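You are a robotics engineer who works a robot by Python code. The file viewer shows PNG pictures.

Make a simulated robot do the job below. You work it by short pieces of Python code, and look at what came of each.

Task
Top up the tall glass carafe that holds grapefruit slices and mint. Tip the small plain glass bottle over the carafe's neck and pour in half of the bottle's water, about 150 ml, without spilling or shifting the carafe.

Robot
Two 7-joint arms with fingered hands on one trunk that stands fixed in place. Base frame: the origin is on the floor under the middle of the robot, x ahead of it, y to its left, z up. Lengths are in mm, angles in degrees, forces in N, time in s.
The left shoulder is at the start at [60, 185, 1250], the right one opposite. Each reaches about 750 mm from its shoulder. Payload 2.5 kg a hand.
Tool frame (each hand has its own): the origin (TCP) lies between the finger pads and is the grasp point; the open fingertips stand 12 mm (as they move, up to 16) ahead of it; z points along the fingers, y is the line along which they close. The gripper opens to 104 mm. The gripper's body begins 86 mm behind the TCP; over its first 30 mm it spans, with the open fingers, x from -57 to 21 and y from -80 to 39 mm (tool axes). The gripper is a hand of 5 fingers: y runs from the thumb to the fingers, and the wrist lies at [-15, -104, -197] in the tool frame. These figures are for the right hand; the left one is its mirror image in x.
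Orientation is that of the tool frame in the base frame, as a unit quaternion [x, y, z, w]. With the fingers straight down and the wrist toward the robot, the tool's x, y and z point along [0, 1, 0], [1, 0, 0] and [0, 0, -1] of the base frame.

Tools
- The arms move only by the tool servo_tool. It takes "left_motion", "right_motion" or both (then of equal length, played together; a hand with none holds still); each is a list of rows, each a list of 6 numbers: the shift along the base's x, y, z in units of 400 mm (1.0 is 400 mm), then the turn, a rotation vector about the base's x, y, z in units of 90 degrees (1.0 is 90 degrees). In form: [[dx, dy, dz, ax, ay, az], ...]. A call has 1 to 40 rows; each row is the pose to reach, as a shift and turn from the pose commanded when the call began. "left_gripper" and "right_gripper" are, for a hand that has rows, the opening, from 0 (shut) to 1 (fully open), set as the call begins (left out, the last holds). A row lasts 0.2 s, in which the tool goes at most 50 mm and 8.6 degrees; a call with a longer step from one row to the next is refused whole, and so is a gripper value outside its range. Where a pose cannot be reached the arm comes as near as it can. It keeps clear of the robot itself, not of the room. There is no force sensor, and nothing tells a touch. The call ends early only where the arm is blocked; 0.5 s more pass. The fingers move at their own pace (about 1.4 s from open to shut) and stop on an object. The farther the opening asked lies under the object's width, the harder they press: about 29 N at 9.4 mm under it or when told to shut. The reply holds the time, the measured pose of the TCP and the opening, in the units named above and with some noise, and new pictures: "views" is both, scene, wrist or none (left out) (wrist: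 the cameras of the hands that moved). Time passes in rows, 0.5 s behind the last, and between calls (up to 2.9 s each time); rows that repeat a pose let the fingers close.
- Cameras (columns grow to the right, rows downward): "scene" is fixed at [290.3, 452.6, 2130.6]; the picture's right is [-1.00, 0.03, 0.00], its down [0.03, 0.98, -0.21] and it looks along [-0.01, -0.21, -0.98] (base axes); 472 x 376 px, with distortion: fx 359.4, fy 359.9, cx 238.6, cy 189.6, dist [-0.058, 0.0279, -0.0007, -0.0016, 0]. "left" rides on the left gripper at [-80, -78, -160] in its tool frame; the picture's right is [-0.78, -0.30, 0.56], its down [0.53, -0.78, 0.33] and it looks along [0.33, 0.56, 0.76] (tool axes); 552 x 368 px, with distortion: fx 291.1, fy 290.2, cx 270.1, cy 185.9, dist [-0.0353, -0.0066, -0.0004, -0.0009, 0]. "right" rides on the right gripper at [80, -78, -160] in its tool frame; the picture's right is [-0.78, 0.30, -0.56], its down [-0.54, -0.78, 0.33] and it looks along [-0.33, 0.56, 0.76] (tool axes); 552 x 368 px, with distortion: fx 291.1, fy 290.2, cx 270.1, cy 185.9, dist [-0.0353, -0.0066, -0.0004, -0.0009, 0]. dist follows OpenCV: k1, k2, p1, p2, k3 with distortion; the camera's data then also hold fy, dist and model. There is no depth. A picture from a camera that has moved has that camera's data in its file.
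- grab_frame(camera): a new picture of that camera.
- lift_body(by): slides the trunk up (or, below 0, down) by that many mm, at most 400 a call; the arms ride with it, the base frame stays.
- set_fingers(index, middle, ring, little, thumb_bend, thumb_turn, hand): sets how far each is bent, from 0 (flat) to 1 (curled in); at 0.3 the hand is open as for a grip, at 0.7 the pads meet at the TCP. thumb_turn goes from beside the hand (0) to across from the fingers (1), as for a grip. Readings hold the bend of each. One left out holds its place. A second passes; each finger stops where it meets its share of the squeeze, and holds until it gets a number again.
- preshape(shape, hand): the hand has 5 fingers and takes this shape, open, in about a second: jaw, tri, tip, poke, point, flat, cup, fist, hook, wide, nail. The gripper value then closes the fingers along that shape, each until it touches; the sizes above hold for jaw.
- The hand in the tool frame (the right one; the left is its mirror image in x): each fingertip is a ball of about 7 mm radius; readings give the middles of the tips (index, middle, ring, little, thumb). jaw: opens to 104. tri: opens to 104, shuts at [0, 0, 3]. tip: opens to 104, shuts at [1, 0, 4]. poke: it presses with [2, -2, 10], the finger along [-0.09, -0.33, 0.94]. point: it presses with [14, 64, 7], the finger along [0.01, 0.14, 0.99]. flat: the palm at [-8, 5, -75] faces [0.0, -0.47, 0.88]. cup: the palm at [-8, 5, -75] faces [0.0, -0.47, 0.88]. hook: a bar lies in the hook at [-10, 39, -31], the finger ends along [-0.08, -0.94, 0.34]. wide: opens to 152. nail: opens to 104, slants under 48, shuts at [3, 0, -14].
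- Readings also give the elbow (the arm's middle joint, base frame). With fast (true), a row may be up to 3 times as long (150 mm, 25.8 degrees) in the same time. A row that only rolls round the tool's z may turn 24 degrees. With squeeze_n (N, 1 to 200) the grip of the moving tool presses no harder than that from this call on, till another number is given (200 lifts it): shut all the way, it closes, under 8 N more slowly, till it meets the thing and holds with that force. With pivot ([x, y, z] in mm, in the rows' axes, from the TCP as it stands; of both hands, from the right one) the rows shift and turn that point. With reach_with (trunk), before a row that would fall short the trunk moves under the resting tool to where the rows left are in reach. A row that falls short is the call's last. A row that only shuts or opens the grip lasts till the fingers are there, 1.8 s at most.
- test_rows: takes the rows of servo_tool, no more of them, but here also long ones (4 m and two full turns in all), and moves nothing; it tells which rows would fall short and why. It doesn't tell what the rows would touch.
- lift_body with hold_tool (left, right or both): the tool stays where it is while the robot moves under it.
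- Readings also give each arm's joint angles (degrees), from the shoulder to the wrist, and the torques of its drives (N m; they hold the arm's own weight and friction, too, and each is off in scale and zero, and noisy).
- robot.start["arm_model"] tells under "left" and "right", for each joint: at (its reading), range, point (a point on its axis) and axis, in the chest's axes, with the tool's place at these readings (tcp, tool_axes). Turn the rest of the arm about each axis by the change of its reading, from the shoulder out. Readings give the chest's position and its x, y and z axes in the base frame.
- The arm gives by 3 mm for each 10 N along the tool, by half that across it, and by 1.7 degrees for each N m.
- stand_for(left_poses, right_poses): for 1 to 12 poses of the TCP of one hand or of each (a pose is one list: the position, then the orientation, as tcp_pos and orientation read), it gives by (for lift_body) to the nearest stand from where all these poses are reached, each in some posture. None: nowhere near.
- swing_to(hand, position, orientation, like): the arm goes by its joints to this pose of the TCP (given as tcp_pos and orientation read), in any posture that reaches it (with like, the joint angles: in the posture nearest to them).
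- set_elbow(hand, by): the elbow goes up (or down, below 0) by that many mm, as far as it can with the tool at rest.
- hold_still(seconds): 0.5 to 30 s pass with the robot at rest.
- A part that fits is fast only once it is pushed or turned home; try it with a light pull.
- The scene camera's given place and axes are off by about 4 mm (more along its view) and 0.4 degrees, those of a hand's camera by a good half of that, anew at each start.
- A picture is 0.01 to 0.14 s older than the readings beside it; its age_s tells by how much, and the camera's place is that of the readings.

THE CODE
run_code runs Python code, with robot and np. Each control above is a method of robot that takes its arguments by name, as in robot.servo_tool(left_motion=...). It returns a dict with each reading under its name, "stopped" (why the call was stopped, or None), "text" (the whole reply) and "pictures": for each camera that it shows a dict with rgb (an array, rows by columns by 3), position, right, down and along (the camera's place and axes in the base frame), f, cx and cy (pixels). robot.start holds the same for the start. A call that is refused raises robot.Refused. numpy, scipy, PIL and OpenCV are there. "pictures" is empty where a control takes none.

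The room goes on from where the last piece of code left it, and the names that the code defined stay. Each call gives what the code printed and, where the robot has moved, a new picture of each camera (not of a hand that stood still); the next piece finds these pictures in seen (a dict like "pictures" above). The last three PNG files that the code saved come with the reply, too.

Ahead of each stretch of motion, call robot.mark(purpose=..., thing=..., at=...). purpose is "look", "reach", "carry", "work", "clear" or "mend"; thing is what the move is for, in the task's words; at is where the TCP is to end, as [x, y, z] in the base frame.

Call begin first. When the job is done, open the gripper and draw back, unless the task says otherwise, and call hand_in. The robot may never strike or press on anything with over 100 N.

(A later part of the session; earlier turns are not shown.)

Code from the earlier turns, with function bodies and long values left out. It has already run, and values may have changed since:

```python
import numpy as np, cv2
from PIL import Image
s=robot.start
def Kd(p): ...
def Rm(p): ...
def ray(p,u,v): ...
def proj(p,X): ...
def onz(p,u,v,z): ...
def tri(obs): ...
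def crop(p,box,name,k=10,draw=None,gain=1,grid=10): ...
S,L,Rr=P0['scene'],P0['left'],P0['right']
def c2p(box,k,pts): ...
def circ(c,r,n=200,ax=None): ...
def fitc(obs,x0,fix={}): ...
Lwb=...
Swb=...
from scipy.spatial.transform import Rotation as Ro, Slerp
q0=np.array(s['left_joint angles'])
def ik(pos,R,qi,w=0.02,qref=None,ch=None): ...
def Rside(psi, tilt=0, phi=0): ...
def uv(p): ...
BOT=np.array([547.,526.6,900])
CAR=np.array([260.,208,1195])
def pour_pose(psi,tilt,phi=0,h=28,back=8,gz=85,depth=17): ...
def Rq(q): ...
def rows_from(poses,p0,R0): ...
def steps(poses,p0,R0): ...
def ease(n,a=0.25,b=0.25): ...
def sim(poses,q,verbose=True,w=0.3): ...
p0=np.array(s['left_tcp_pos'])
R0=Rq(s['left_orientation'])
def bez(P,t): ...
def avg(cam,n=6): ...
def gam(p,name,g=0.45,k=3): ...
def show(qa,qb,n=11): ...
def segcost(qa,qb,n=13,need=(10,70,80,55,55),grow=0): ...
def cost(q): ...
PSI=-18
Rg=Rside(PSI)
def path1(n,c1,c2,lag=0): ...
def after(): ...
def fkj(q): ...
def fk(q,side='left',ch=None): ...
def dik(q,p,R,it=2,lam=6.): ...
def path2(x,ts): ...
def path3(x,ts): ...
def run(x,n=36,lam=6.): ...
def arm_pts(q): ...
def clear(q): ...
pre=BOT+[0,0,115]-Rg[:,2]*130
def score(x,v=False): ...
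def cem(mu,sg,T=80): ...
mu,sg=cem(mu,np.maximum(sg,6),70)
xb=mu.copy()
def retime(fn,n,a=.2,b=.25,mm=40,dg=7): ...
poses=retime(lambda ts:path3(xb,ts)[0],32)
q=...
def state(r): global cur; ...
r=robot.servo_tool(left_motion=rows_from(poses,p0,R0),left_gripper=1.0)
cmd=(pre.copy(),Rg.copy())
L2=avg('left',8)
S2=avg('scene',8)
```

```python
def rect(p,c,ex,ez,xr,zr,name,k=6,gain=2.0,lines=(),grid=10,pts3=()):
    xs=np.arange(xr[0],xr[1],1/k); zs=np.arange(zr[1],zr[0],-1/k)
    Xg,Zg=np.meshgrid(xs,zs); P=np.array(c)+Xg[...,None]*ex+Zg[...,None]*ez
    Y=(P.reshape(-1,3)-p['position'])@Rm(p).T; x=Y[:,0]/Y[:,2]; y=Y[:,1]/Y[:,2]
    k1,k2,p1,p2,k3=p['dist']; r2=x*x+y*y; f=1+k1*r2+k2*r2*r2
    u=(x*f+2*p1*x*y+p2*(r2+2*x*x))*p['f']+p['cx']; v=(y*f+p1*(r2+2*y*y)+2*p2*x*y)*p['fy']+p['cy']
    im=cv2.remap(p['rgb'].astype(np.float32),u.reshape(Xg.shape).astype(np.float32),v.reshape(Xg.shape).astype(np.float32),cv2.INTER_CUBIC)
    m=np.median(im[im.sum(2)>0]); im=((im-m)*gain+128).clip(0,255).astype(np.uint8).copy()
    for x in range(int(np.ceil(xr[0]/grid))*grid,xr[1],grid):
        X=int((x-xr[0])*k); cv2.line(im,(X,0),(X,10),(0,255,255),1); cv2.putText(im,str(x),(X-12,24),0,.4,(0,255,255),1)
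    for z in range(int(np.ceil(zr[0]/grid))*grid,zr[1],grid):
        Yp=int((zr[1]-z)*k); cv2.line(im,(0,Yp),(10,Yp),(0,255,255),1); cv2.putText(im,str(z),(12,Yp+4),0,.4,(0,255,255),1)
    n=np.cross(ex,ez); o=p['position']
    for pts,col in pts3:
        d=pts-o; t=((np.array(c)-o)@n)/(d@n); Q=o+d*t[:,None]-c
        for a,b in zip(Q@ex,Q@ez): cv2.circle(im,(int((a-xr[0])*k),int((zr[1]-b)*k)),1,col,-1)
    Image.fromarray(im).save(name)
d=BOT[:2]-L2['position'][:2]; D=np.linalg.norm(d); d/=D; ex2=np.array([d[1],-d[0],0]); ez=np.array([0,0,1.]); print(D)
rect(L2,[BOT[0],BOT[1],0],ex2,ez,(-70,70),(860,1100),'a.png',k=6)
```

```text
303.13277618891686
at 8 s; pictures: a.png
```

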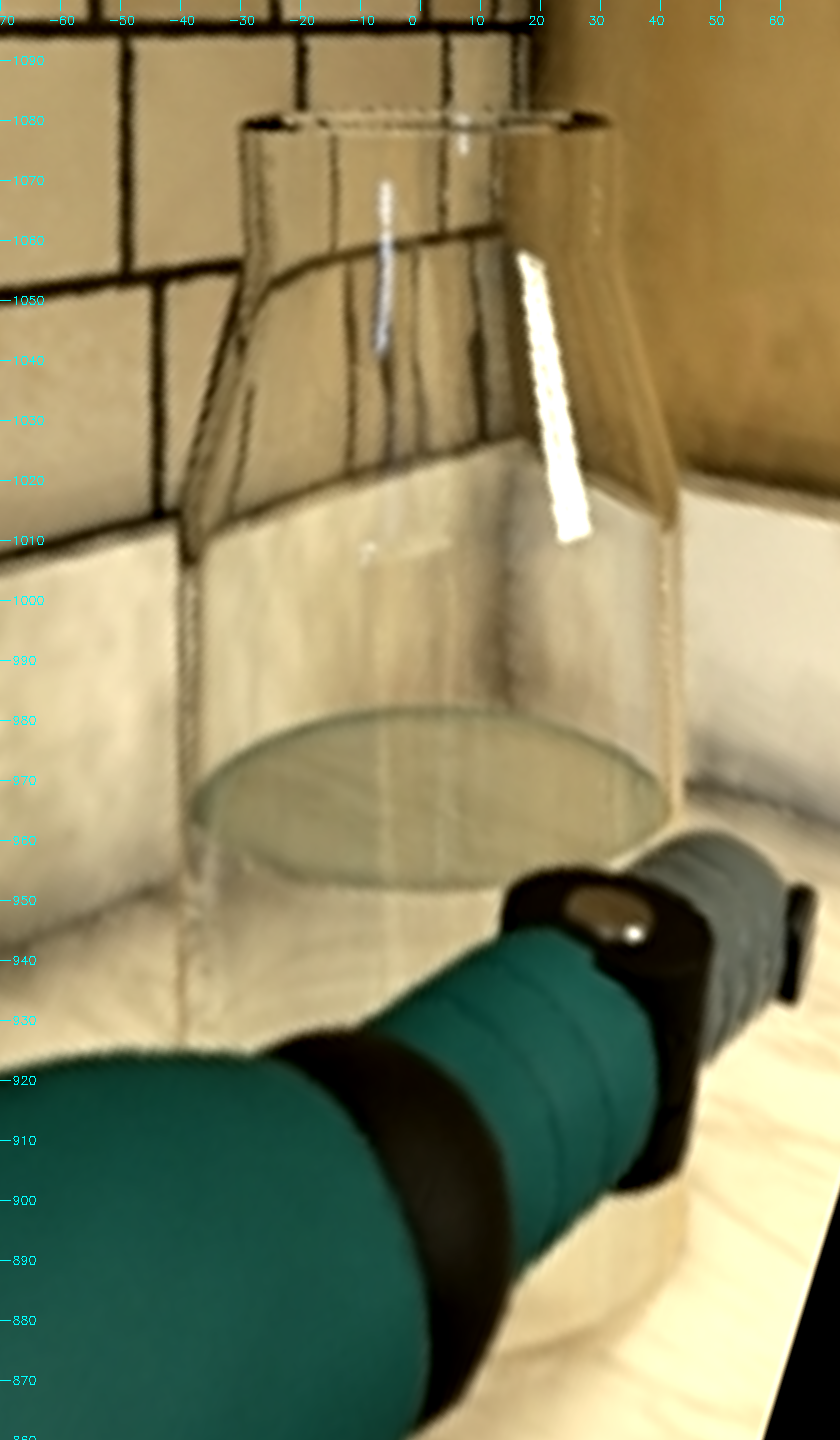

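```python
def rp(p,c,ex,xr,zr,k,pts): # rectified px -> image px
    return [tuple(proj(p,np.array(c)+(xr[0]+a/k)*ex+(zr[1]-b/k)*ez)[0]) for a,b in pts]
c0=[BOT[0],BOT[1],0]
rc=rp(L2,c0,ex2,(-70,70),(860,1100),6,[(429,121)])[0]
print('rim centre',tri([(S,148.4,296.5),(L,261.0,194.2),(L2,*rc)]),tri([(L,261.0,194.2),(L2,*rc)]),tri([(S,148.4,296.5),(L2,*rc)]))
Lw2=rp(L2,c0,ex2,(-70,70),(860,1100),6,[(193,810),(215,775),(270,738),(350,713),(430,706),(520,715),(600,742),(650,775),(670,810)])
print('water',fitc([(L2,Lw2),(L,Lwb),(S,Swb)],[547,526,968,39]))
tp=np.array(cur['left_tcp_pos']);tR=Rq(cur['left_orientation'])
rect(L2,tp+tR[:,0]*-3,-tR[:,1],tR[:,2],(-100,100),(-140,40),'a.png',k=5,gain=1.2,pts3=[(circ([0,0,0],42,120)[:,[2,0,1]]@tR.T+tp+tR@[-3,0,-15],(255,0,0)),(np.array(cur['left_fingertips'])@tR.T+tp,(255,255,0))])
tpr=np.array(s['right_tcp_pos']);tRr=Rq(s['right_orientation'])
rect(S2,tpr,-tRr[:,1],tRr[:,2],(-100,100),(-140,40),'b.png',k=5,gain=1.2,pts3=[(circ([0,0,0],42,120)[:,[2,0,1]]@tRr.T+tpr+tRr@[0,0,-15],(255,0,0))])
```

```text
rim centre (array([ 545.7,  525.8, 1079.7]), [np.float64(1.9), np.float64(2.2), np.float64(0.6)]) (array([ 543.1,  525.9, 1080.3]), [np.float64(0.6), np.float64(0.6)]) (array([ 547.5,  525. , 1079.8]), [np.float64(0.1), np.float64(0.1)])
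water (array([547.3, 525.1, 967.5,  38.3]), np.float64(0.87))
at 8 s; pictures: a.png, b.png
```

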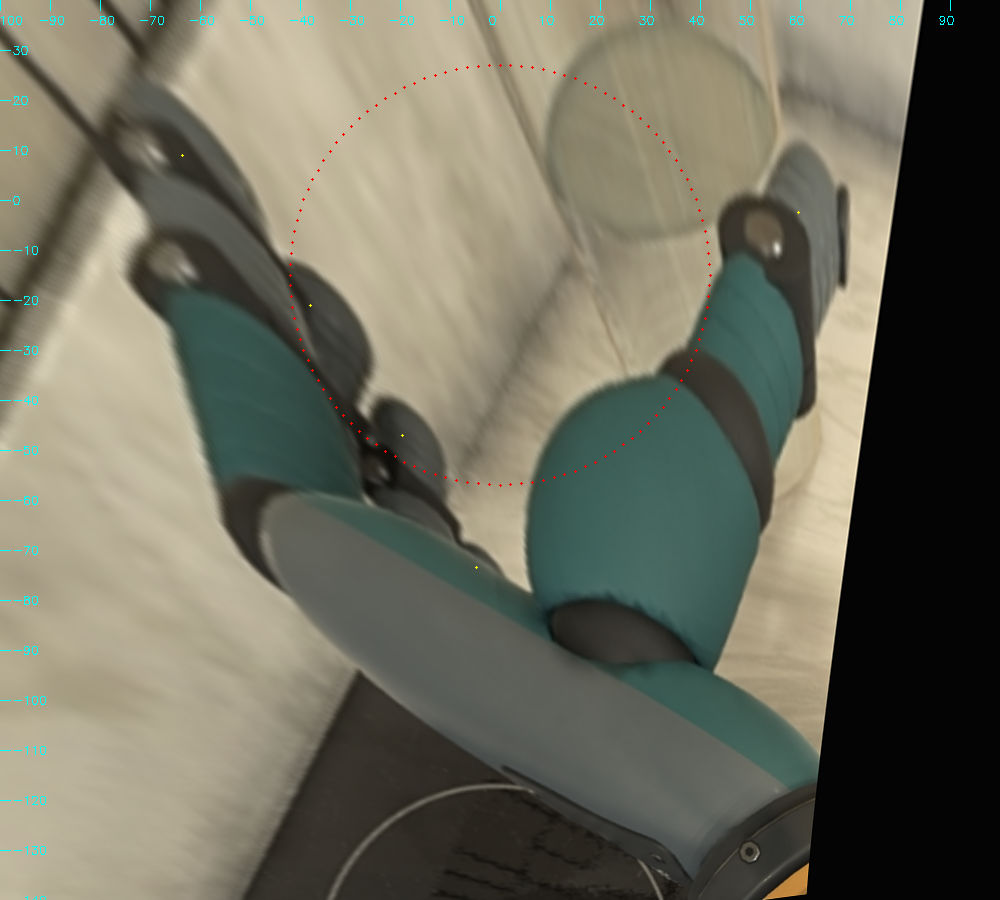

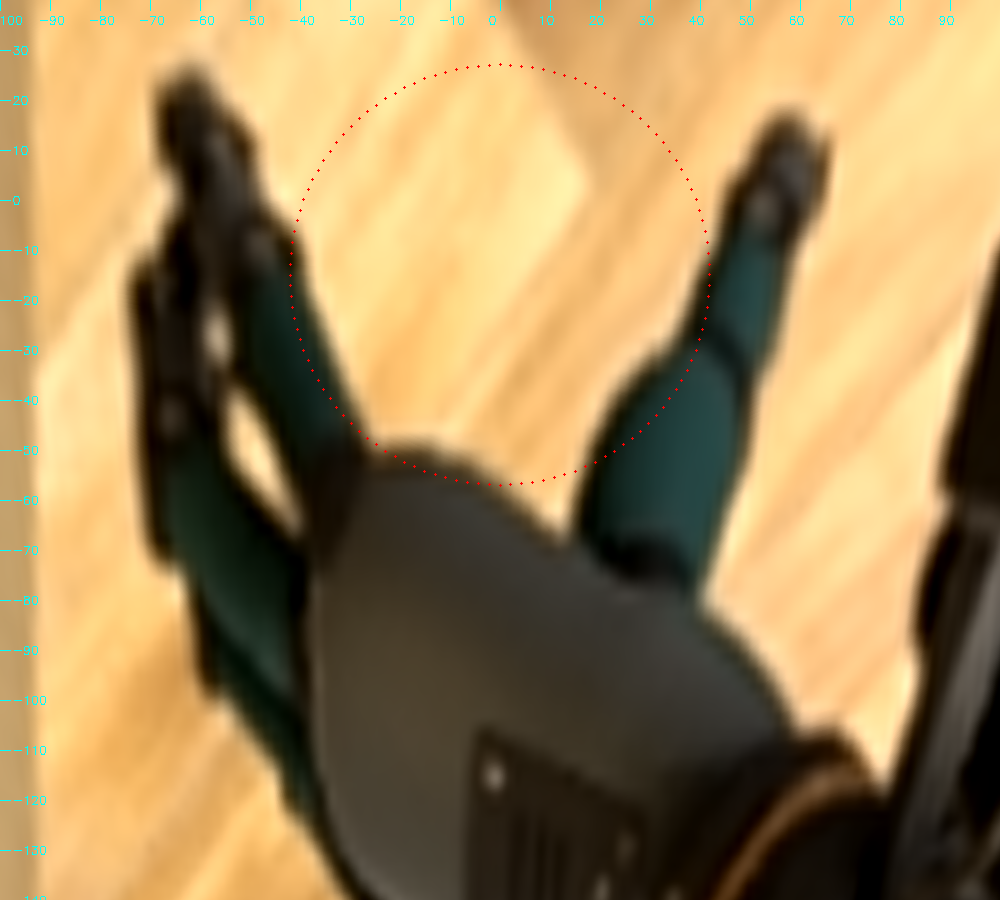

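```python
def meas(n=8):
    fs=[robot.grab_frame(camera='left') for _ in range(n)]
    if 'left_tcp_pos' in fs[0]:
        return np.mean([f['left_tcp_pos'] for f in fs],0),Ro.from_quat([f['left_orientation'] for f in fs]).mean().as_matrix()
    return None
m=meas(); print(m)
if m is None: m=(np.array(cur['left_tcp_pos']),Rq(cur['left_orientation']))
BOT=np.array([546.8,525.2,900]); G=BOT+[0,0,81]+Rg[:,2]*1.0
pm,Rmeas=m
sl=Slerp([0,1],Ro.from_matrix([Rmeas,Rg]))
poses=[(bez([pm,pm+Rg[:,2]*25+[0,0,-28],G-Rg[:,2]*60,G],t),sl(min(1,2*t)).as_matrix()) for t in ease(11,.25,.5)]
print(steps(poses,pm,Rmeas).max(0))
q=np.array(cur['left_joint angles'])
for p,R in poses:
    q,e=dik(q,p,R,it=3); J=fk(q)[2]; print(p.round(),q.round(),'elb',J[3].round(),clear(q)[0].round())
rows=rows_from(poses,pm,Rmeas)
t=robot.test_rows(left_motion=rows)['text']; print(t)
if t.startswith('every'):
    robot.mark(purpose='reach',thing='small plain glass bottle',at=[float(v) for v in G.round()])
    r=robot.servo_tool(left_motion=rows); state(r)
```

```text
None
[18.48298792  0.02911638]
[ 424.  565. 1014.] [-31.  60.  11.  72.  60.  29.  99.] elb [   9.  420. 1126.] [392.  91. 106.  85.  56.]
[ 432.  562. 1007.] [-27.  59.   8.  70.  59.  29.  99.] elb [  17.  418. 1119.] [392.  87. 106.  78.  49.]
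[443. 559. 999.] [-21.  58.   4.  68.  58.  28.  98.] elb [  28.  415. 1111.] [392.  82. 105.  67.  41.]
[457. 554. 993.] [-16.  57.   0.  65.  57.  28.  98.] elb [  40.  411. 1103.] [392.  76. 102.  54.  35.]
[472. 549. 988.] [-10.  56.  -3.  63.  55.  27.  98.] elb [  53.  407. 1096.] [392.  69.  99.  40.  30.]
[489. 544. 985.] [-4. 54. -6. 60. 54. 26. 97.] elb [  68.  402. 1089.] [392.  61.  96.  26.  27.]
[506. 538. 983.] [ 1. 53. -9. 57. 52. 25. 97.] elb [  83.  397. 1084.] [392.  53.  93.  14.  25.]
[523. 533. 982.] [  6.  51. -12.  54.  51.  24.  97.] elb [  98.  392. 1080.] [392.  46.  89.   6.  24.]
[536. 529. 981.] [ 10.  50. -14.  52.  49.  24.  97.] elb [ 110.  388. 1078.] [392.  39.  84.   4.  23.]
[545. 526. 981.] [ 13.  49. -15.  50.  49.  24.  98.] elb [ 119.  385. 1078.] [392.  35.  80.   5.  23.]
[548. 525. 981.] [ 14.  49. -16.  50.  48.  24.  98.] elb [ 122.  384. 1077.] [392.  34.  79.   6.  23.]
every row is in reach
left fingertips at the last pose, as now bent (base frame): [[569.0, 579.0, 985.0], [570.0, 580.0, 968.0], [567.0, 582.0, 951.0], [548.0, 585.0, 936.0], [532.0, 468.0, 979.0]]
{'stopped': None, 'time_s': 10.1, 'left_tcp_pos': [548.9, 525.4, 979.8], 'left_orientation': [0.112, 0.699, -0.112, 0.697], 'left_opening': 103.6, 'left_bend': [0.3, 0.3, 0.3, 0.3, 0.3, 0.97], 'left_joint angles': [12.2, 48.7, -14.2, 51.5, 48.7, 22.7, 96.4], 'left_joint torques': [5.9, 8.3, 3.59, 2.77, 0.02, 1.14, -0.08], 'left_elbow': [117.2, 384.2, 1076.0], 'chest position': [2.5, 4.0, 1249.1], 'right_tcp_pos': [263.7, 22.7, 1434.7]}
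at 10 s; pictures: scene, left
```

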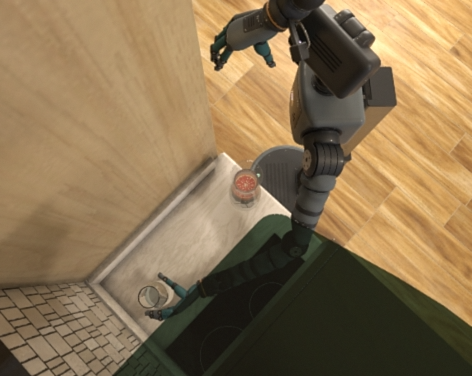

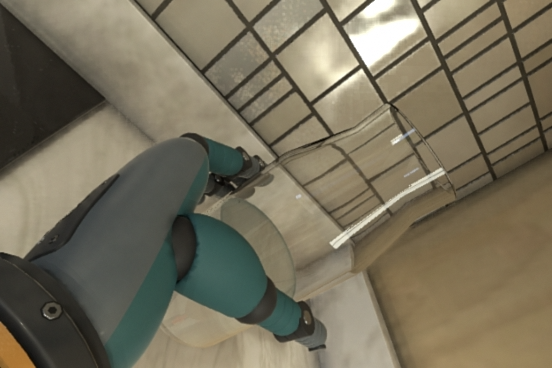

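```python
L3=avg('left',8); S3=avg('scene',4)
d=BOT[:2]-L3['position'][:2]; D3=np.linalg.norm(d); d/=D3; ex3=np.array([d[1],-d[0],0]); print(D3,L3['position'])
rect(L3,[BOT[0],BOT[1],0],ex3,ez,(-70,70),(860,1100),'a.png',k=6)
crop(S3,(125,260,205,335),'b.png',12,gain=1.3,draw=[(circ(BOT+[0,0,180],30,60),(0,255,0))])
```

```text
175.82405978704958 [ 372.5  502.1 1061.1]
at 10 s; pictures: a.png, b.png
```

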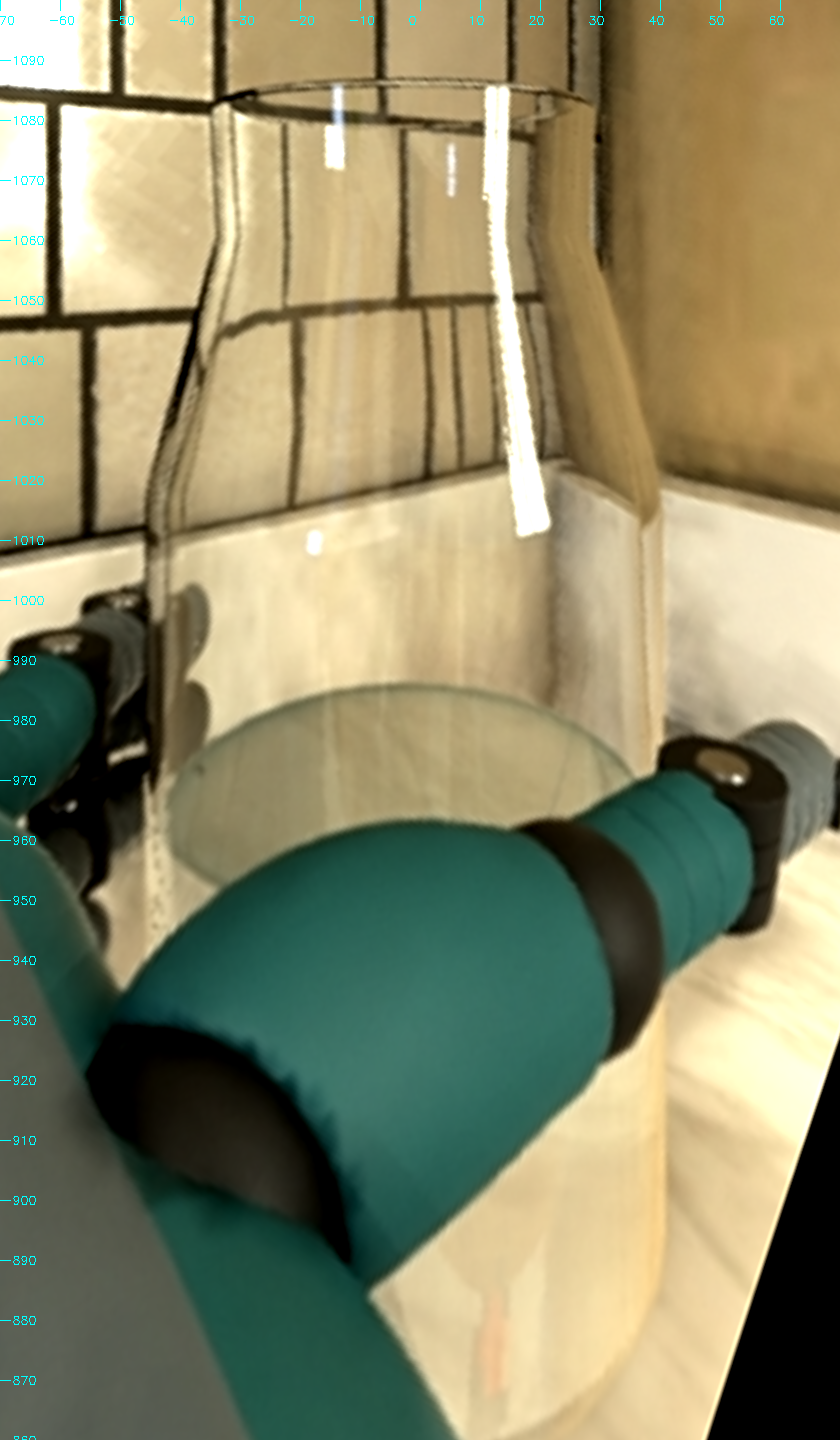

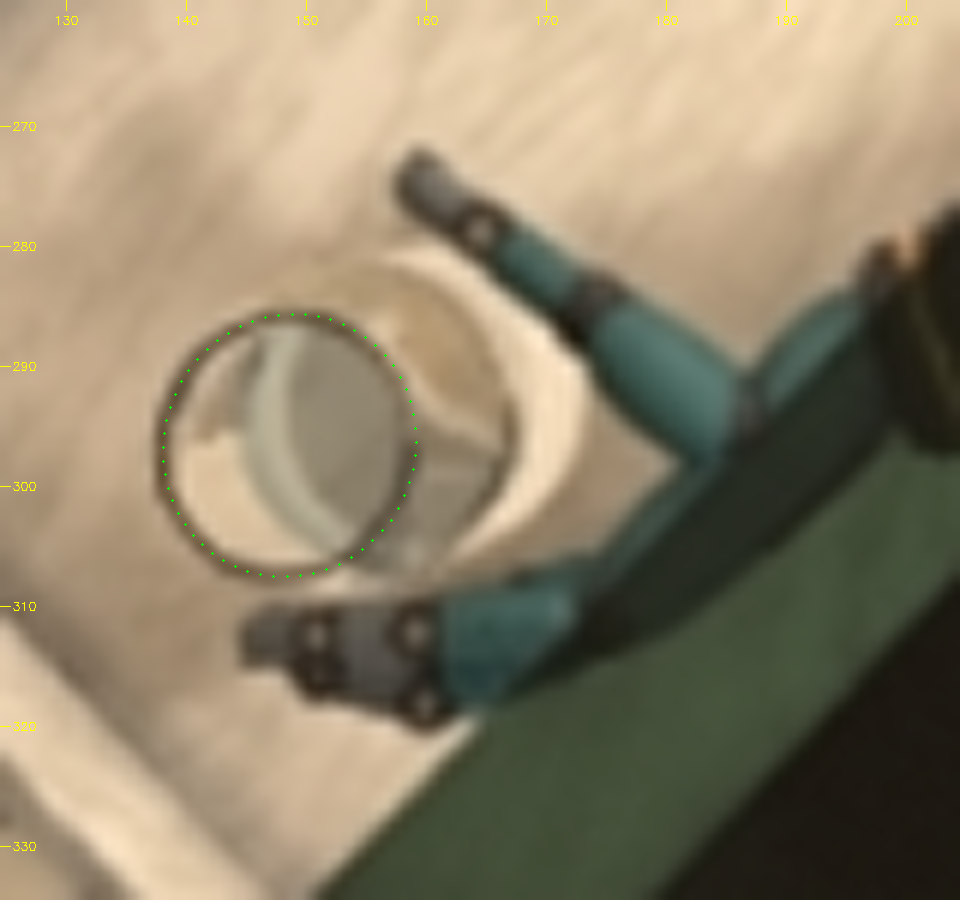

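```python
robot.mark(purpose='reach',thing='small plain glass bottle',at=[float(v) for v in G.round()])
r=robot.servo_tool(left_motion=[[0]*6],left_gripper=0.0,squeeze_n=25); state(r); print(r['left_fingertips'])
L4=avg('left',8); S4=avg('scene',4)
d=BOT[:2]-L4['position'][:2]; D4=np.linalg.norm(d); d/=D4; ex4=np.array([d[1],-d[0],0]); print(D4,L4['position'])
rect(L4,[BOT[0],BOT[1],0],ex4,ez,(-70,70),(860,1100),'a.png',k=6)
crop(S4,(125,260,205,335),'b.png',12,gain=1.3,draw=[(circ(BOT+[0,0,180],30,60),(0,255,0))])
```

```text
{'stopped': None, 'time_s': 11.6, 'left_tcp_pos': [548.5, 525.3, 979.8], 'left_orientation': [0.113, 0.699, -0.11, 0.697], 'left_opening': 74.5, 'left_bend': [0.42, 0.42, 0.43, 0.43, 0.41, 0.99], 'left_joint angles': [12.1, 48.7, -14.1, 51.6, 48.6, 22.7, 96.1], 'left_joint torques': [6.11, 8.29, 3.93, 2.67, 0.27, 1.12, 0.03], 'left_elbow': [117.2, 384.2, 1076.0], 'chest position': [2.3, 4.1, 1249.1], 'right_tcp_pos': [263.5, 22.8, 1434.7]}
[[-5.6, 43.0, 4.1], [10.8, 43.3, 4.0], [26.5, 42.5, 0.1], [42.8, 43.9, -12.1], [-0.6, -46.2, 2.5]]
176.2601770111445 [ 372.1  501.8 1061.1]
at 12 s; pictures: scene, left, a.png, b.png
```

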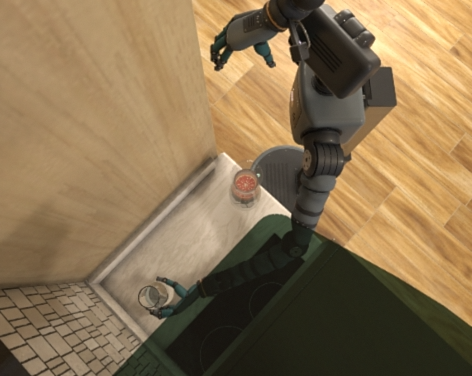

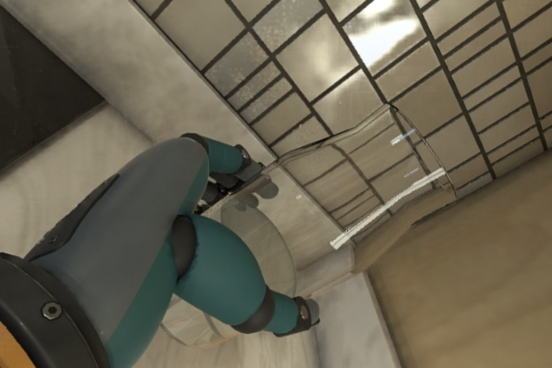

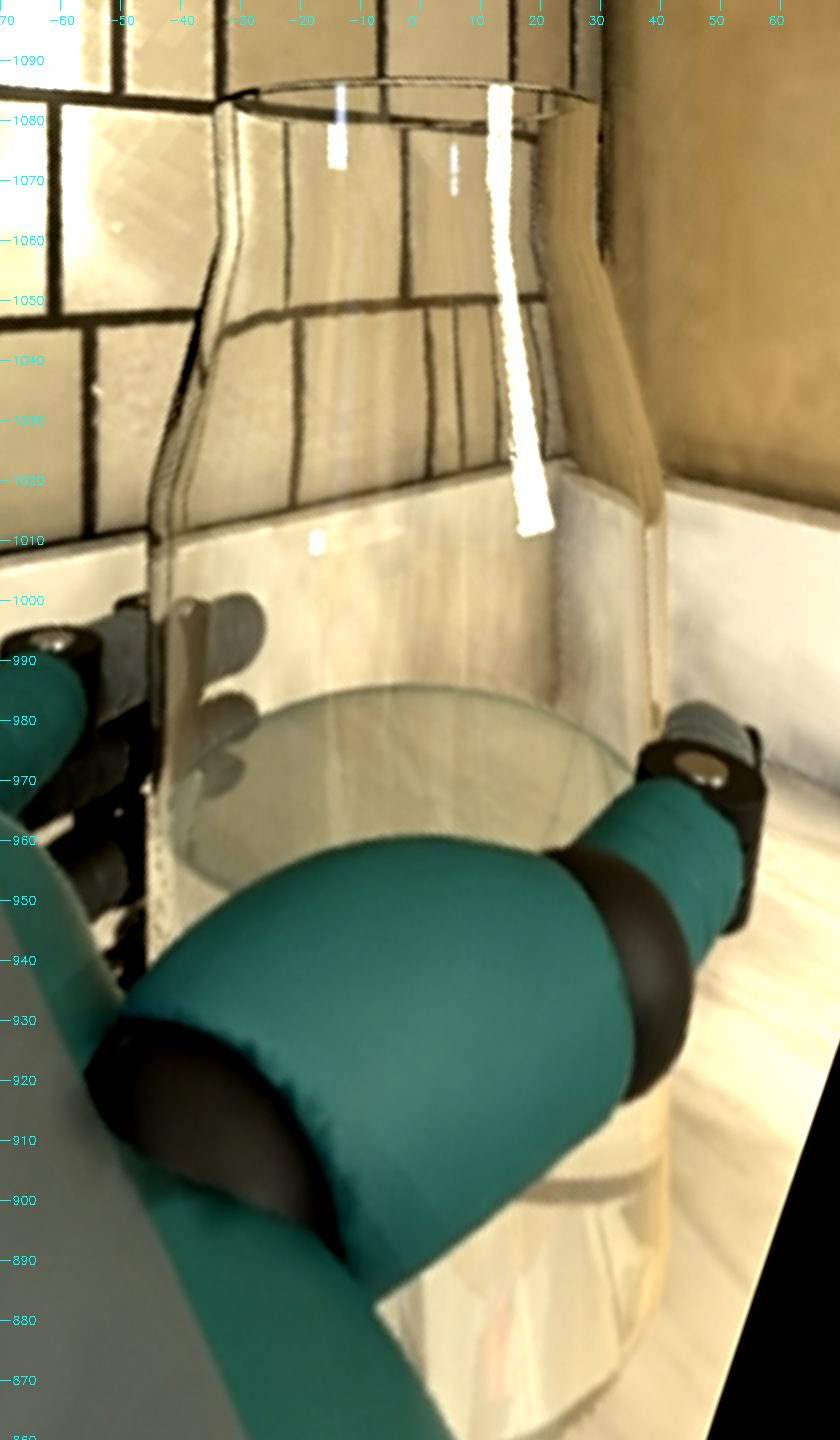

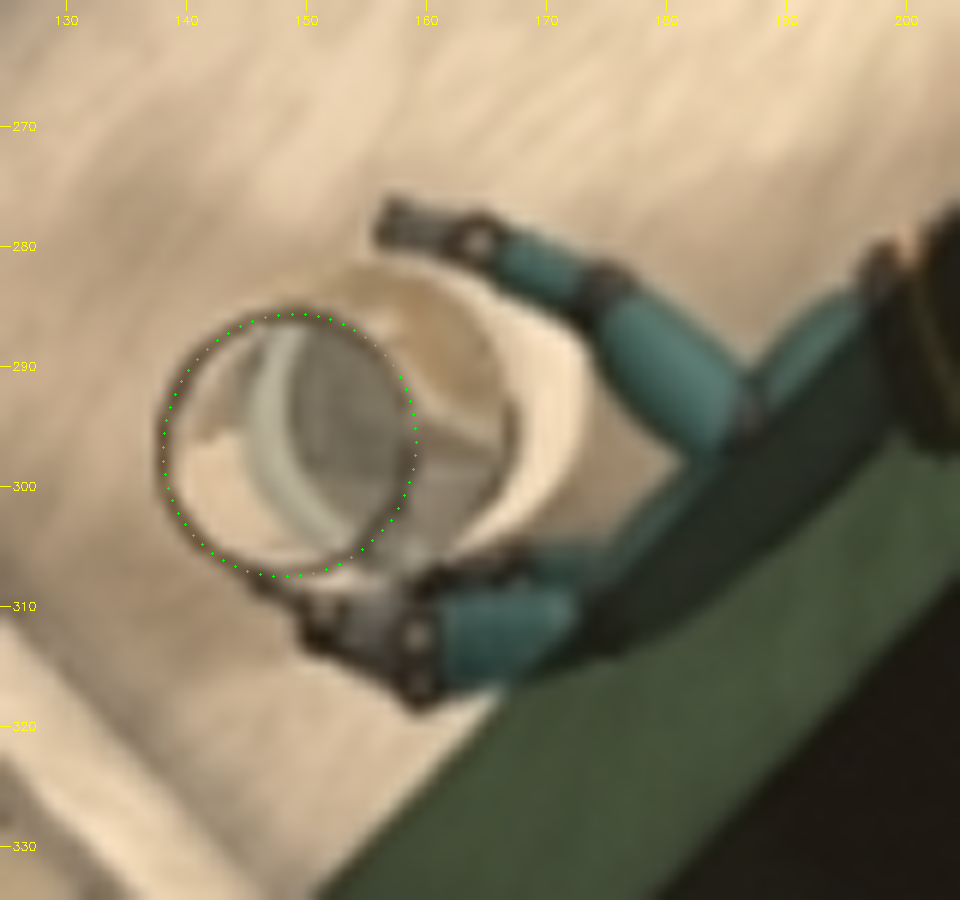

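```python
def prof(ri=39.,rn=28.5,Ln=23.5,Ls=65.,H=174.):
    dd=np.arange(.25,H,.5); r=np.interp(dd,[0,Ln,Ls,H],[rn,rn,ri,ri]); return dd,r,rn
def vol(th,head=0,**k):
    dd,r,rn=prof(**k); t=np.radians(th)
    # w: toward the low side; height = -d cos t - w sin t ; level at lip + head
    w0=(rn*np.sin(t)-head-dd*np.cos(t))/np.sin(t); c=np.clip(w0/r,-1,1)
    return (r*r*(np.arccos(c)-c*np.sqrt(1-c*c))).sum()*.5/1000
def vup(dw,**k):
    dd,r,rn=prof(**k); return (np.pi*r*r)[dd>dw].sum()*.5/1000
from scipy.optimize import brentq
for k in (dict(),dict(H=170),dict(H=176),dict(ri=38,rn=27.5),dict(ri=39.7,rn=29.2),dict(ri=39,rn=27.5),dict(Ls=60)):
    V0=vup(112.8,**k)
    print(k,'V0 %.0f start %.1f half %.1f  (head 2: %.1f)'%(V0,brentq(lambda t:vol(t,**k)-V0,30,89),brentq(lambda t:vol(t,**k)-V0/2,30,89),brentq(lambda t:vol(t,2,**k)-V0/2,30,89)))
for t in range(66,88,2): print(t,round(vol(t)),round(vol(t,2)))
```

```text
{} V0 291 start 76.5 half 83.9  (head 2: 85.1)
{'H': 170} V0 272 start 76.8 half 84.1  (head 2: 85.3)
{'H': 176} V0 301 start 76.4 half 83.8  (head 2: 85.0)
{'ri': 38, 'rn': 27.5} V0 277 start 77.0 half 84.2  (head 2: 85.3)
{'ri': 39.7, 'rn': 29.2} V0 302 start 76.2 half 83.7  (head 2: 84.9)
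{'ri': 39, 'rn': 27.5} V0 291 start 77.0 half 84.4  (head 2: 85.5)
{'Ls': 60} V0 291 start 76.6 half 84.0  (head 2: 85.1)
66 490 508
68 459 480
70 423 446
72 384 407
74 343 367
76 302 325
78 261 284
80 221 243
82 182 204
84 144 165
86 109 129
at 12 s; pictures: none, as the robot has not moved
```

```python
LIP=np.array([-101.5,-31.4,-2.])
CAR=np.array([260.,208.3,1196.])
def ppose(tilt,h,back,psi=-45):
    R=Rside(psi,tilt); b=np.radians(psi); d=np.array([np.sin(b),-np.cos(b),0])
    return CAR+[0,0,h]-back*d-R@LIP,R
aa=np.linspace(0,2*np.pi,24,endpoint=False)
BP=np.array([[-101.5+dd,r*np.cos(a),-2+r*np.sin(a)] for dd in np.r_[np.arange(0,70,4),90,120,150,178] for r in [np.interp(dd,[0,23.5,66],[31.4,31.4,42])] for a in aa])
def bclear(p,R):
    X=BP@R.T+p; rr=np.hypot(*(X[:,:2]-CAR[:2]).T)
    top=np.hypot(np.maximum(rr-44,0),np.maximum(X[:,2]-CAR[2],0))
    body=np.hypot(np.maximum(rr-56,0),np.maximum(X[:,2]-1120,0))
    return np.array([np.minimum(top,body).min(),uv(X)[:,1].min(),X[:,2].min()-900])
Gm=np.array([548.7,525.35,979.8]); lift=Gm+[-6,-5,45]
def carry(ts,psi=-45):
    pe,Re=ppose(62,48,22,psi); out=[]
    for t in ts:
        p=bez([lift,lift+[-25,-22,90],pe+[75,80,-20],pe],t)
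        tl=62*np.clip((t-0.3)/0.7,0,1)**1.5; ps_=PSI+(psi-PSI)*min(1,t/0.85)
        out.append((p,Rside(ps_,tl)))
    return out
for psi in(-45,-52):
  q=np.array(cur['left_joint angles'])
  poses=[(lift,Rg)]+retime(lambda ts:carry(ts,psi),22,.2,.3)+[ppose(t,h,b,psi) for t,h,b in((68,36,16),(74,26,12),(80,22,12),(85,20,12))]
  for p,R in poses:
    q,e=dik(q,p,R,it=4); J=fk(q)[2]; print(p.round(),q.round(),'elb',J[3].round(),'wr',J[5].round(),clear(q)[0][[1,2,4]].round(),bclear(p,R).round())
  print(steps(poses[1:],*poses[0]).max(0))
  print(robot.test_rows(left_motion=rows_from(poses,Gm,Rg))['text'])
```

```text
[ 543.  520. 1025.] [ 4. 50. -1. 65. 55. 12. 86.] elb [  94.  390. 1077.] wr [ 323.  482. 1010.] [41. 90. 67.] [323. 147.  48.]
[ 541.  519. 1029.] [ 4. 50. -1. 66. 55. 12. 87.] elb [  91.  392. 1079.] wr [ 321.  483. 1014.] [42. 91. 71.] [321. 147.  53.]
[ 537.  515. 1042.] [ 1. 52.  1. 70. 56. 11. 87.] elb [  82.  398. 1085.] wr [ 316.  484. 1027.] [48. 93. 84.] [315. 148.  65.]
[ 529.  507. 1060.] [-4. 55.  5. 76. 58.  8. 88.] elb [  69.  406. 1094.] wr [ 307.  485. 1045.] [ 58.  96. 102.] [303. 148.  84.]
[ 518.  494. 1081.] [-11.  57.  10.  82.  59.   6.  89.] elb [  52.  412. 1104.] wr [ 296.  482. 1066.] [ 74. 100. 123.] [287. 147. 105.]
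[ 506.  479. 1102.] [-18.  58.  17.  89.  61.   4.  89.] elb [  35.  417. 1113.] wr [ 282.  477. 1087.] [ 94. 104. 144.] [267. 145. 126.]
[ 492.  463. 1120.] [-25.  59.  24.  95.  61.   4.  89.] elb [  20.  420. 1122.] wr [ 270.  470. 1102.] [112. 106. 161.] [246. 144. 142.]
[ 480.  448. 1135.] [-32.  59.  28. 100.  60.   5.  89.] elb [   7.  421. 1130.] wr [ 258.  464. 1111.] [128. 106. 173.] [228. 142. 155.]
[ 468.  434. 1148.] [-37.  59.  33. 103.  59.   8.  89.] elb [  -4.  422. 1137.] wr [ 248.  458. 1117.] [144. 106. 182.] [210. 140. 166.]
[ 457.  420. 1159.] [-42.  59.  36. 106.  57.  10.  89.] elb [ -14.  422. 1143.] wr [ 239.  453. 1122.] [148. 106. 187.] [194. 139. 175.]
[ 446.  406. 1169.] [-46.  58.  39. 109.  55.  13.  88.] elb [ -23.  421. 1148.] wr [ 230.  447. 1125.] [149. 106. 190.] [177. 137. 184.]
[ 435.  393. 1178.] [-49.  58.  41. 111.  52.  16.  88.] elb [ -31.  420. 1152.] wr [ 223.  443. 1127.] [150. 106. 192.] [158. 136. 192.]
[ 424.  380. 1186.] [-52.  57.  43. 113.  50.  20.  87.] elb [ -37.  418. 1154.] wr [ 216.  439. 1129.] [150. 106. 194.] [139. 135. 199.]
[ 414.  368. 1194.] [-54.  56.  44. 115.  47.  23.  86.] elb [ -43.  417. 1156.] wr [ 211.  435. 1129.] [151. 103. 194.] [121. 134. 207.]
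[ 404.  356. 1200.] [-55.  55.  45. 116.  44.  26.  85.] elb [ -48.  415. 1158.] wr [ 206.  432. 1129.] [151.  89. 194.] [104. 133. 213.]
[ 394.  344. 1206.] [-56.  55.  45. 117.  42.  30.  84.] elb [ -52.  414. 1158.] wr [ 202.  429. 1129.] [152.  76. 194.] [ 88. 133. 220.]
[ 384.  333. 1211.] [-57.  54.  46. 118.  39.  33.  82.] elb [ -55.  412. 1158.] wr [ 199.  427. 1128.] [149.  64. 193.] [ 73. 131. 227.]
[ 375.  323. 1216.] [-56.  52.  45. 120.  37.  35.  79.] elb [ -60.  408. 1154.] wr [ 194.  421. 1127.] [149.  54. 192.] [ 59. 131. 233.]
[ 367.  314. 1219.] [-56.  51.  45. 121.  35.  37.  77.] elb [ -63.  404. 1150.] wr [ 191.  417. 1127.] [148.  45. 192.] [ 47. 130. 239.]
[ 360.  306. 1221.] [-56.  50.  45. 122.  33.  39.  75.] elb [ -66.  401. 1148.] wr [ 189.  414. 1126.] [148.  38. 191.] [ 38. 130. 244.]
[ 355.  301. 1223.] [-56.  50.  45. 122.  32.  40.  73.] elb [ -68.  400. 1146.] wr [ 187.  412. 1125.] [148.  34. 190.] [ 32. 130. 248.]
[ 352.  297. 1224.] [-56.  49.  45. 123.  31.  41.  72.] elb [ -68.  399. 1145.] wr [ 186.  411. 1125.] [148.  31. 190.] [ 28. 129. 250.]
[ 351.  296. 1224.] [-56.  49.  45. 123.  30.  41.  72.] elb [ -69.  398. 1145.] wr [ 186.  410. 1125.] [148.  30. 190.] [ 27. 129. 251.]
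[ 348.  293. 1223.] [-54.  50.  43. 121.  28.  45.  69.] elb [ -64.  399. 1141.] wr [ 190.  415. 1121.] [148.  31. 186.] [ 18. 129. 255.]
[ 345.  290. 1224.] [-52.  50.  43. 119.  25.  49.  67.] elb [ -59.  401. 1139.] wr [ 195.  420. 1120.] [148.  34. 185.] [ 12. 129. 263.]
[ 344.  290. 1231.] [-51.  52.  43. 117.  23.  52.  65.] elb [ -52.  405. 1139.] wr [ 203.  427. 1126.] [149.  40. 189.] [ 13. 129. 277.]
[ 343.  289. 1238.] [-49.  53.  44. 116.  22.  54.  64.] elb [ -47.  408. 1140.] wr [ 208.  432. 1133.] [149.  44. 190.] [ 14. 129. 290.]
[28.74291599  6.        ]
every row is in reach
left fingertips at the last pose, as now bent (base frame): [[344.0, 284.0, 1281.0], [356.0, 296.0, 1280.0], [364.0, 310.0, 1278.0], [367.0, 331.0, 1278.0], [342.0, 284.0, 1192.0]]
[ 543.  520. 1025.] [ 4. 50. -1. 65. 55. 12. 86.] elb [  94.  390. 1077.] wr [ 323.  482. 1010.] [41. 90. 67.] [323. 147.  48.]
[ 541.  519. 1029.] [ 4. 51. -1. 66. 55. 12. 87.] elb [  91.  393. 1080.] wr [ 321.  483. 1014.] [42. 91. 71.] [321. 147.  53.]
[ 538.  515. 1041.] [ 1. 53. -1. 69. 56. 12. 89.] elb [  83.  401. 1089.] wr [ 316.  486. 1026.] [47. 93. 83.] [315. 148.  65.]
[ 531.  507. 1059.] [-3. 57.  1. 74. 57. 11. 91.] elb [  71.  411. 1102.] wr [ 308.  488. 1044.] [ 57.  96. 101.] [304. 147.  82.]
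[ 521.  494. 1079.] [-10.  61.   5.  80.  59.  10.  93.] elb [  57.  421. 1118.] wr [ 298.  488. 1064.] [ 72. 100. 121.] [288. 145. 103.]
[ 509.  479. 1100.] [-19.  64.  12.  86.  61.  10.  95.] elb [  41.  429. 1135.] wr [ 286.  484. 1085.] [ 91. 103. 142.] [269. 143. 123.]
[ 497.  462. 1117.] [-28.  66.  19.  92.  61.  11.  96.] elb [  28.  434. 1150.] wr [ 275.  479. 1100.] [110. 106. 159.] [249. 140. 140.]
[ 486.  446. 1133.] [-36.  67.  26.  96.  60.  13.  96.] elb [  17.  436. 1160.] wr [ 265.  474. 1110.] [126. 106. 171.] [230. 137. 153.]
[ 475.  431. 1146.] [-42.  67.  31.  99.  57.  15.  97.] elb [   8.  437. 1166.] wr [ 256.  469. 1117.] [142. 106. 181.] [212. 134. 164.]
[ 464.  416. 1157.] [-46.  66.  35. 102.  55.  17.  97.] elb [-1.00e+00  4.36e+02  1.17e+03] wr [ 249.  464. 1121.] [145. 106. 186.] [196. 131. 174.]
[ 454.  401. 1168.] [-50.  65.  38. 105.  52.  20.  96.] elb [  -8.  435. 1172.] wr [ 242.  459. 1125.] [145. 106. 190.] [179. 129. 183.]
[ 444.  387. 1177.] [-52.  64.  40. 107.  49.  22.  96.] elb [ -15.  433. 1173.] wr [ 236.  454. 1127.] [145. 106. 192.] [160. 126. 191.]
[ 434.  373. 1185.] [-54.  63.  42. 109.  46.  25.  95.] elb [ -20.  432. 1174.] wr [ 231.  450. 1128.] [141. 106. 193.] [141. 124. 198.]
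[ 424.  360. 1193.] [-55.  62.  43. 110.  43.  28.  94.] elb [ -24.  430. 1173.] wr [ 227.  447. 1129.] [137. 103. 194.] [123. 121. 206.]
[ 414.  347. 1200.] [-56.  62.  43. 111.  41.  32.  92.] elb [ -27.  429. 1173.] wr [ 224.  444. 1129.] [132.  89. 194.] [106. 117. 213.]
[ 404.  335. 1205.] [-56.  61.  43. 112.  39.  35.  91.] elb [ -29.  428. 1172.] wr [ 222.  441. 1129.] [128.  76. 194.] [ 90. 114. 219.]
[ 395.  324. 1211.] [-56.  61.  43. 113.  36.  38.  89.] elb [ -31.  427. 1170.] wr [ 221.  438. 1128.] [124.  64. 193.] [ 74. 111. 226.]
[ 385.  312. 1215.] [-55.  59.  43. 115.  35.  40.  85.] elb [ -35.  423. 1164.] wr [ 218.  432. 1127.] [123.  54. 192.] [ 60. 109. 233.]
[ 377.  303. 1219.] [-54.  58.  42. 116.  33.  42.  82.] elb [ -38.  420. 1160.] wr [ 215.  426. 1127.] [122.  45. 192.] [ 48. 108. 239.]
[ 370.  295. 1221.] [-53.  57.  42. 117.  31.  43.  80.] elb [ -41.  418. 1156.] wr [ 213.  423. 1126.] [122.  38. 191.] [ 39. 107. 244.]
[ 365.  289. 1223.] [-53.  56.  41. 118.  30.  44.  78.] elb [ -42.  416. 1153.] wr [ 212.  420. 1125.] [122.  33. 190.] [ 32. 107. 248.]
[ 362.  286. 1224.] [-52.  56.  41. 118.  29.  45.  77.] elb [ -43.  415. 1152.] wr [ 211.  418. 1125.] [122.  31. 190.] [ 28. 106. 250.]
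[ 361.  285. 1224.] [-52.  55.  41. 118.  29.  46.  77.] elb [ -43.  415. 1151.] wr [ 211.  418. 1125.] [122.  30. 190.] [ 27. 106. 251.]
[ 357.  282. 1223.] [-50.  56.  39. 116.  27.  50.  73.] elb [ -38.  415. 1148.] wr [ 216.  422. 1121.] [124.  31. 186.] [ 18. 106. 255.]
[ 354.  280. 1224.] [-48.  56.  38. 114.  25.  53.  71.] elb [ -33.  416. 1145.] wr [ 222.  426. 1120.] [125.  34. 185.] [ 12. 107. 263.]
[ 354.  279. 1231.] [-46.  58.  38. 113.  23.  56.  68.] elb [ -25.  419. 1145.] wr [ 230.  432. 1126.] [126.  40. 191.] [ 13. 106. 277.]
[ 353.  278. 1238.] [-44.  59.  38. 111.  22.  58.  67.] elb [ -19.  422. 1146.] wr [ 236.  437. 1133.] [127.  44. 196.] [ 14. 106. 290.]
[27.97644442  6.        ]
every row is in reach
left fingertips at the last pose, as now bent (base frame): [[353.0, 273.0, 1281.0], [366.0, 284.0, 1280.0], [376.0, 297.0, 1278.0], [381.0, 317.0, 1278.0], [351.0, 273.0, 1192.0]]
at 12 s; pictures: scene
```

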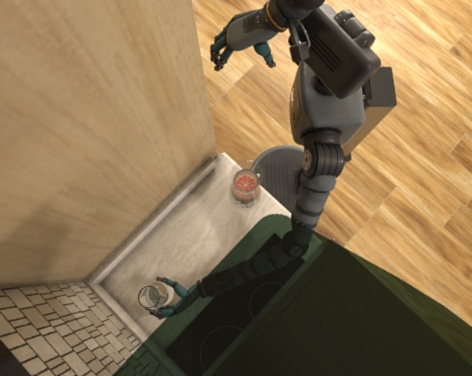

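```python
def go(poses,**k):
    global cmd
    rows=rows_from(poses,*cmd); r=robot.servo_tool(left_motion=rows,**k); cmd=poses[-1]; state(r); return r
cmd=(Gm.copy(),Rg.copy())
robot.mark(purpose='carry',thing='small plain glass bottle',at=[float(v) for v in lift.round()])
r=go([(bez([Gm,Gm+[0,0,25],lift],t),Rg) for t in ease(5,.5,.3)]); print(r['left_fingertips'])
L5=avg('left',6)
def pair(a,b,box,name,k=4):
    x0,y0,x1,y1=box
    im=np.hstack([cv2.resize(p['rgb'][y0:y1,x0:x1].astype(np.float32),None,fx=k,fy=k,interpolation=cv2.INTER_CUBIC) for p in(a,b)])
    Image.fromarray(((im-im.mean())*1.5+128).clip(0,255).astype(np.uint8)).save(name)
def toolcam(p):
    # the picture with its camera put in the tool frame
    q=dict(p); Rt=Rq(cur['left_orientation']); t=np.array(cur['left_tcp_pos'])
    q['position']=np.array([-80,-78,-160.]); 
    for k in('right','down','along'): q[k]=CAMT[k]
    return q
Rt4=Ro.from_quat([0.113,0.699,-0.11,0.697]).as_matrix()
CAMT={k:Rt4.T@L4[k] for k in('right','down','along')}; print(CAMT, Rt4.T@(L4['position']-[548.5,525.3,979.8]))
dv=np.array([0,78,158.]);dv/=np.linalg.norm(dv); exT=np.cross(dv,[-1,0,0]); ezT=np.array([-1.,0,0])
def trect(p,name,k=5,gain=2,**kw): rect(toolcam(p),[0,0,-2],exT,ezT,(-70,70),(-125,125),name,k=k,gain=gain,**kw)
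trect(L4,'t0.png');trect(L5,'t1.png')
Image.fromarray(np.hstack([np.array(Image.open(f)) for f in('t0.png','t1.png')])).save('a.png')
import os; os.remove('t0.png'); os.remove('t1.png')
```

```text
{'stopped': None, 'time_s': 13.1, 'left_tcp_pos': [542.8, 520.4, 1023.5], 'left_orientation': [0.111, 0.7, -0.112, 0.696], 'left_opening': 72.3, 'left_bend': [0.43, 0.42, 0.43, 0.43, 0.44, 0.99], 'left_joint angles': [2.8, 48.5, 1.9, 67.4, 53.4, 10.7, 85.9], 'left_joint torques': [9.15, 11.27, 5.62, 4.92, 0.05, 2.5, 0.17], 'left_elbow': [87.8, 387.0, 1070.6], 'chest position': [4.0, 4.3, 1249.5], 'right_tcp_pos': [263.9, 23.0, 1434.8]}
[[-4.3, 42.9, 3.6], [12.0, 43.1, 4.7], [27.6, 42.7, -0.1], [42.8, 43.9, -12.1], [-0.8, -45.0, 2.5]]
{'right': array([-0.77584385, -0.29365312,  0.55842834]), 'down': array([ 0.53454221, -0.77611241,  0.33447088]), 'along': array([0.33516465, 0.55801597, 0.75915062])} [ -81.0331525   -76.981282   -160.58147594]
at 13 s; pictures: scene, left, a.png
```

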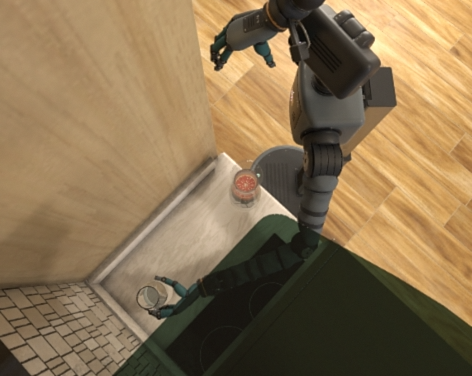

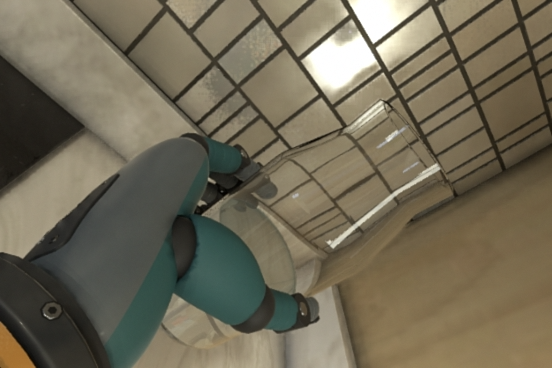

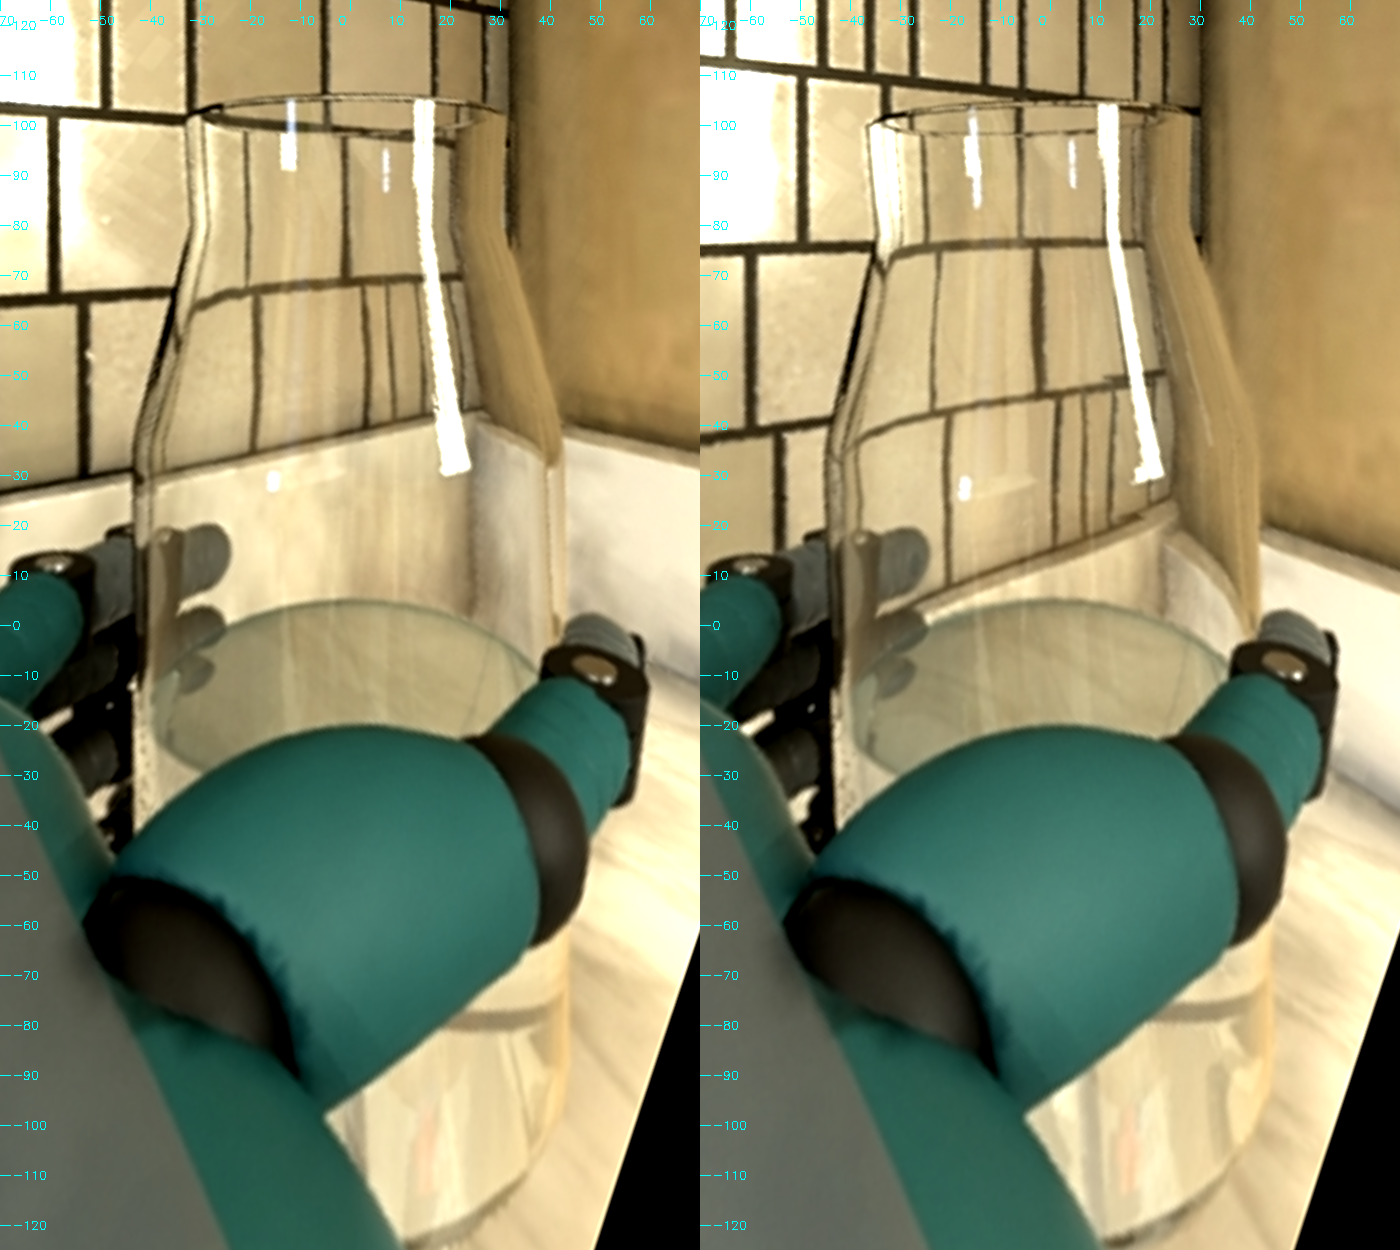

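```python
PP=-48
poses=retime(lambda ts:carry(ts,PP),22,.25,.35)
print(steps(poses,*cmd).max(0))
t=robot.test_rows(left_motion=rows_from(poses,*cmd))['text']; print(t)
if t.startswith('every'):
    robot.mark(purpose='carry',thing='small plain glass bottle',at=[float(v) for v in poses[-1][0].round()])
    r=go(poses); print(r['left_fingertips'],cmd[0])
    L6=avg('left',6); R6=avg('right',8); S6=avg('scene',6)
    gam(L6,'a.png',0.8); trect(L6,'b.png')
    crop(R6,(0,130,110,285),'c.png',8,gain=1.5)
```

```text
[29.08738685  5.17685473]
every row is in reach
left fingertips at the last pose, as now bent (base frame): [[369.0, 299.0, 1264.0], [380.0, 309.0, 1256.0], [388.0, 321.0, 1249.0], [389.0, 340.0, 1242.0], [340.0, 274.0, 1184.0]]
{'stopped': None, 'time_s': 18.1, 'left_tcp_pos': [354.6, 290.4, 1223.9], 'left_orientation': [0.579, 0.405, 0.086, 0.702], 'left_opening': 69.7, 'left_bend': [0.43, 0.43, 0.43, 0.44, 0.45, 0.99], 'left_joint angles': [-50.6, 48.2, 42.8, 121.8, 23.4, 41.0, 79.2], 'left_joint torques': [3.11, 4.53, 5.54, 3.51, 1.1, 1.55, 0.02], 'left_elbow': [-63.0, 395.5, 1130.2], 'chest position': [2.8, 2.3, 1250.5], 'right_tcp_pos': [263.8, 22.9, 1434.6]}
[[-5.5, 41.3, 4.5], [11.6, 42.3, 4.7], [27.3, 41.8, 0.4], [43.3, 43.6, -12.2], [-0.9, -45.8, 3.1]] [ 355.24247814  291.36544705 1224.07319079]
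at 18 s; pictures: scene, left, a.png, b.png, c.png
```

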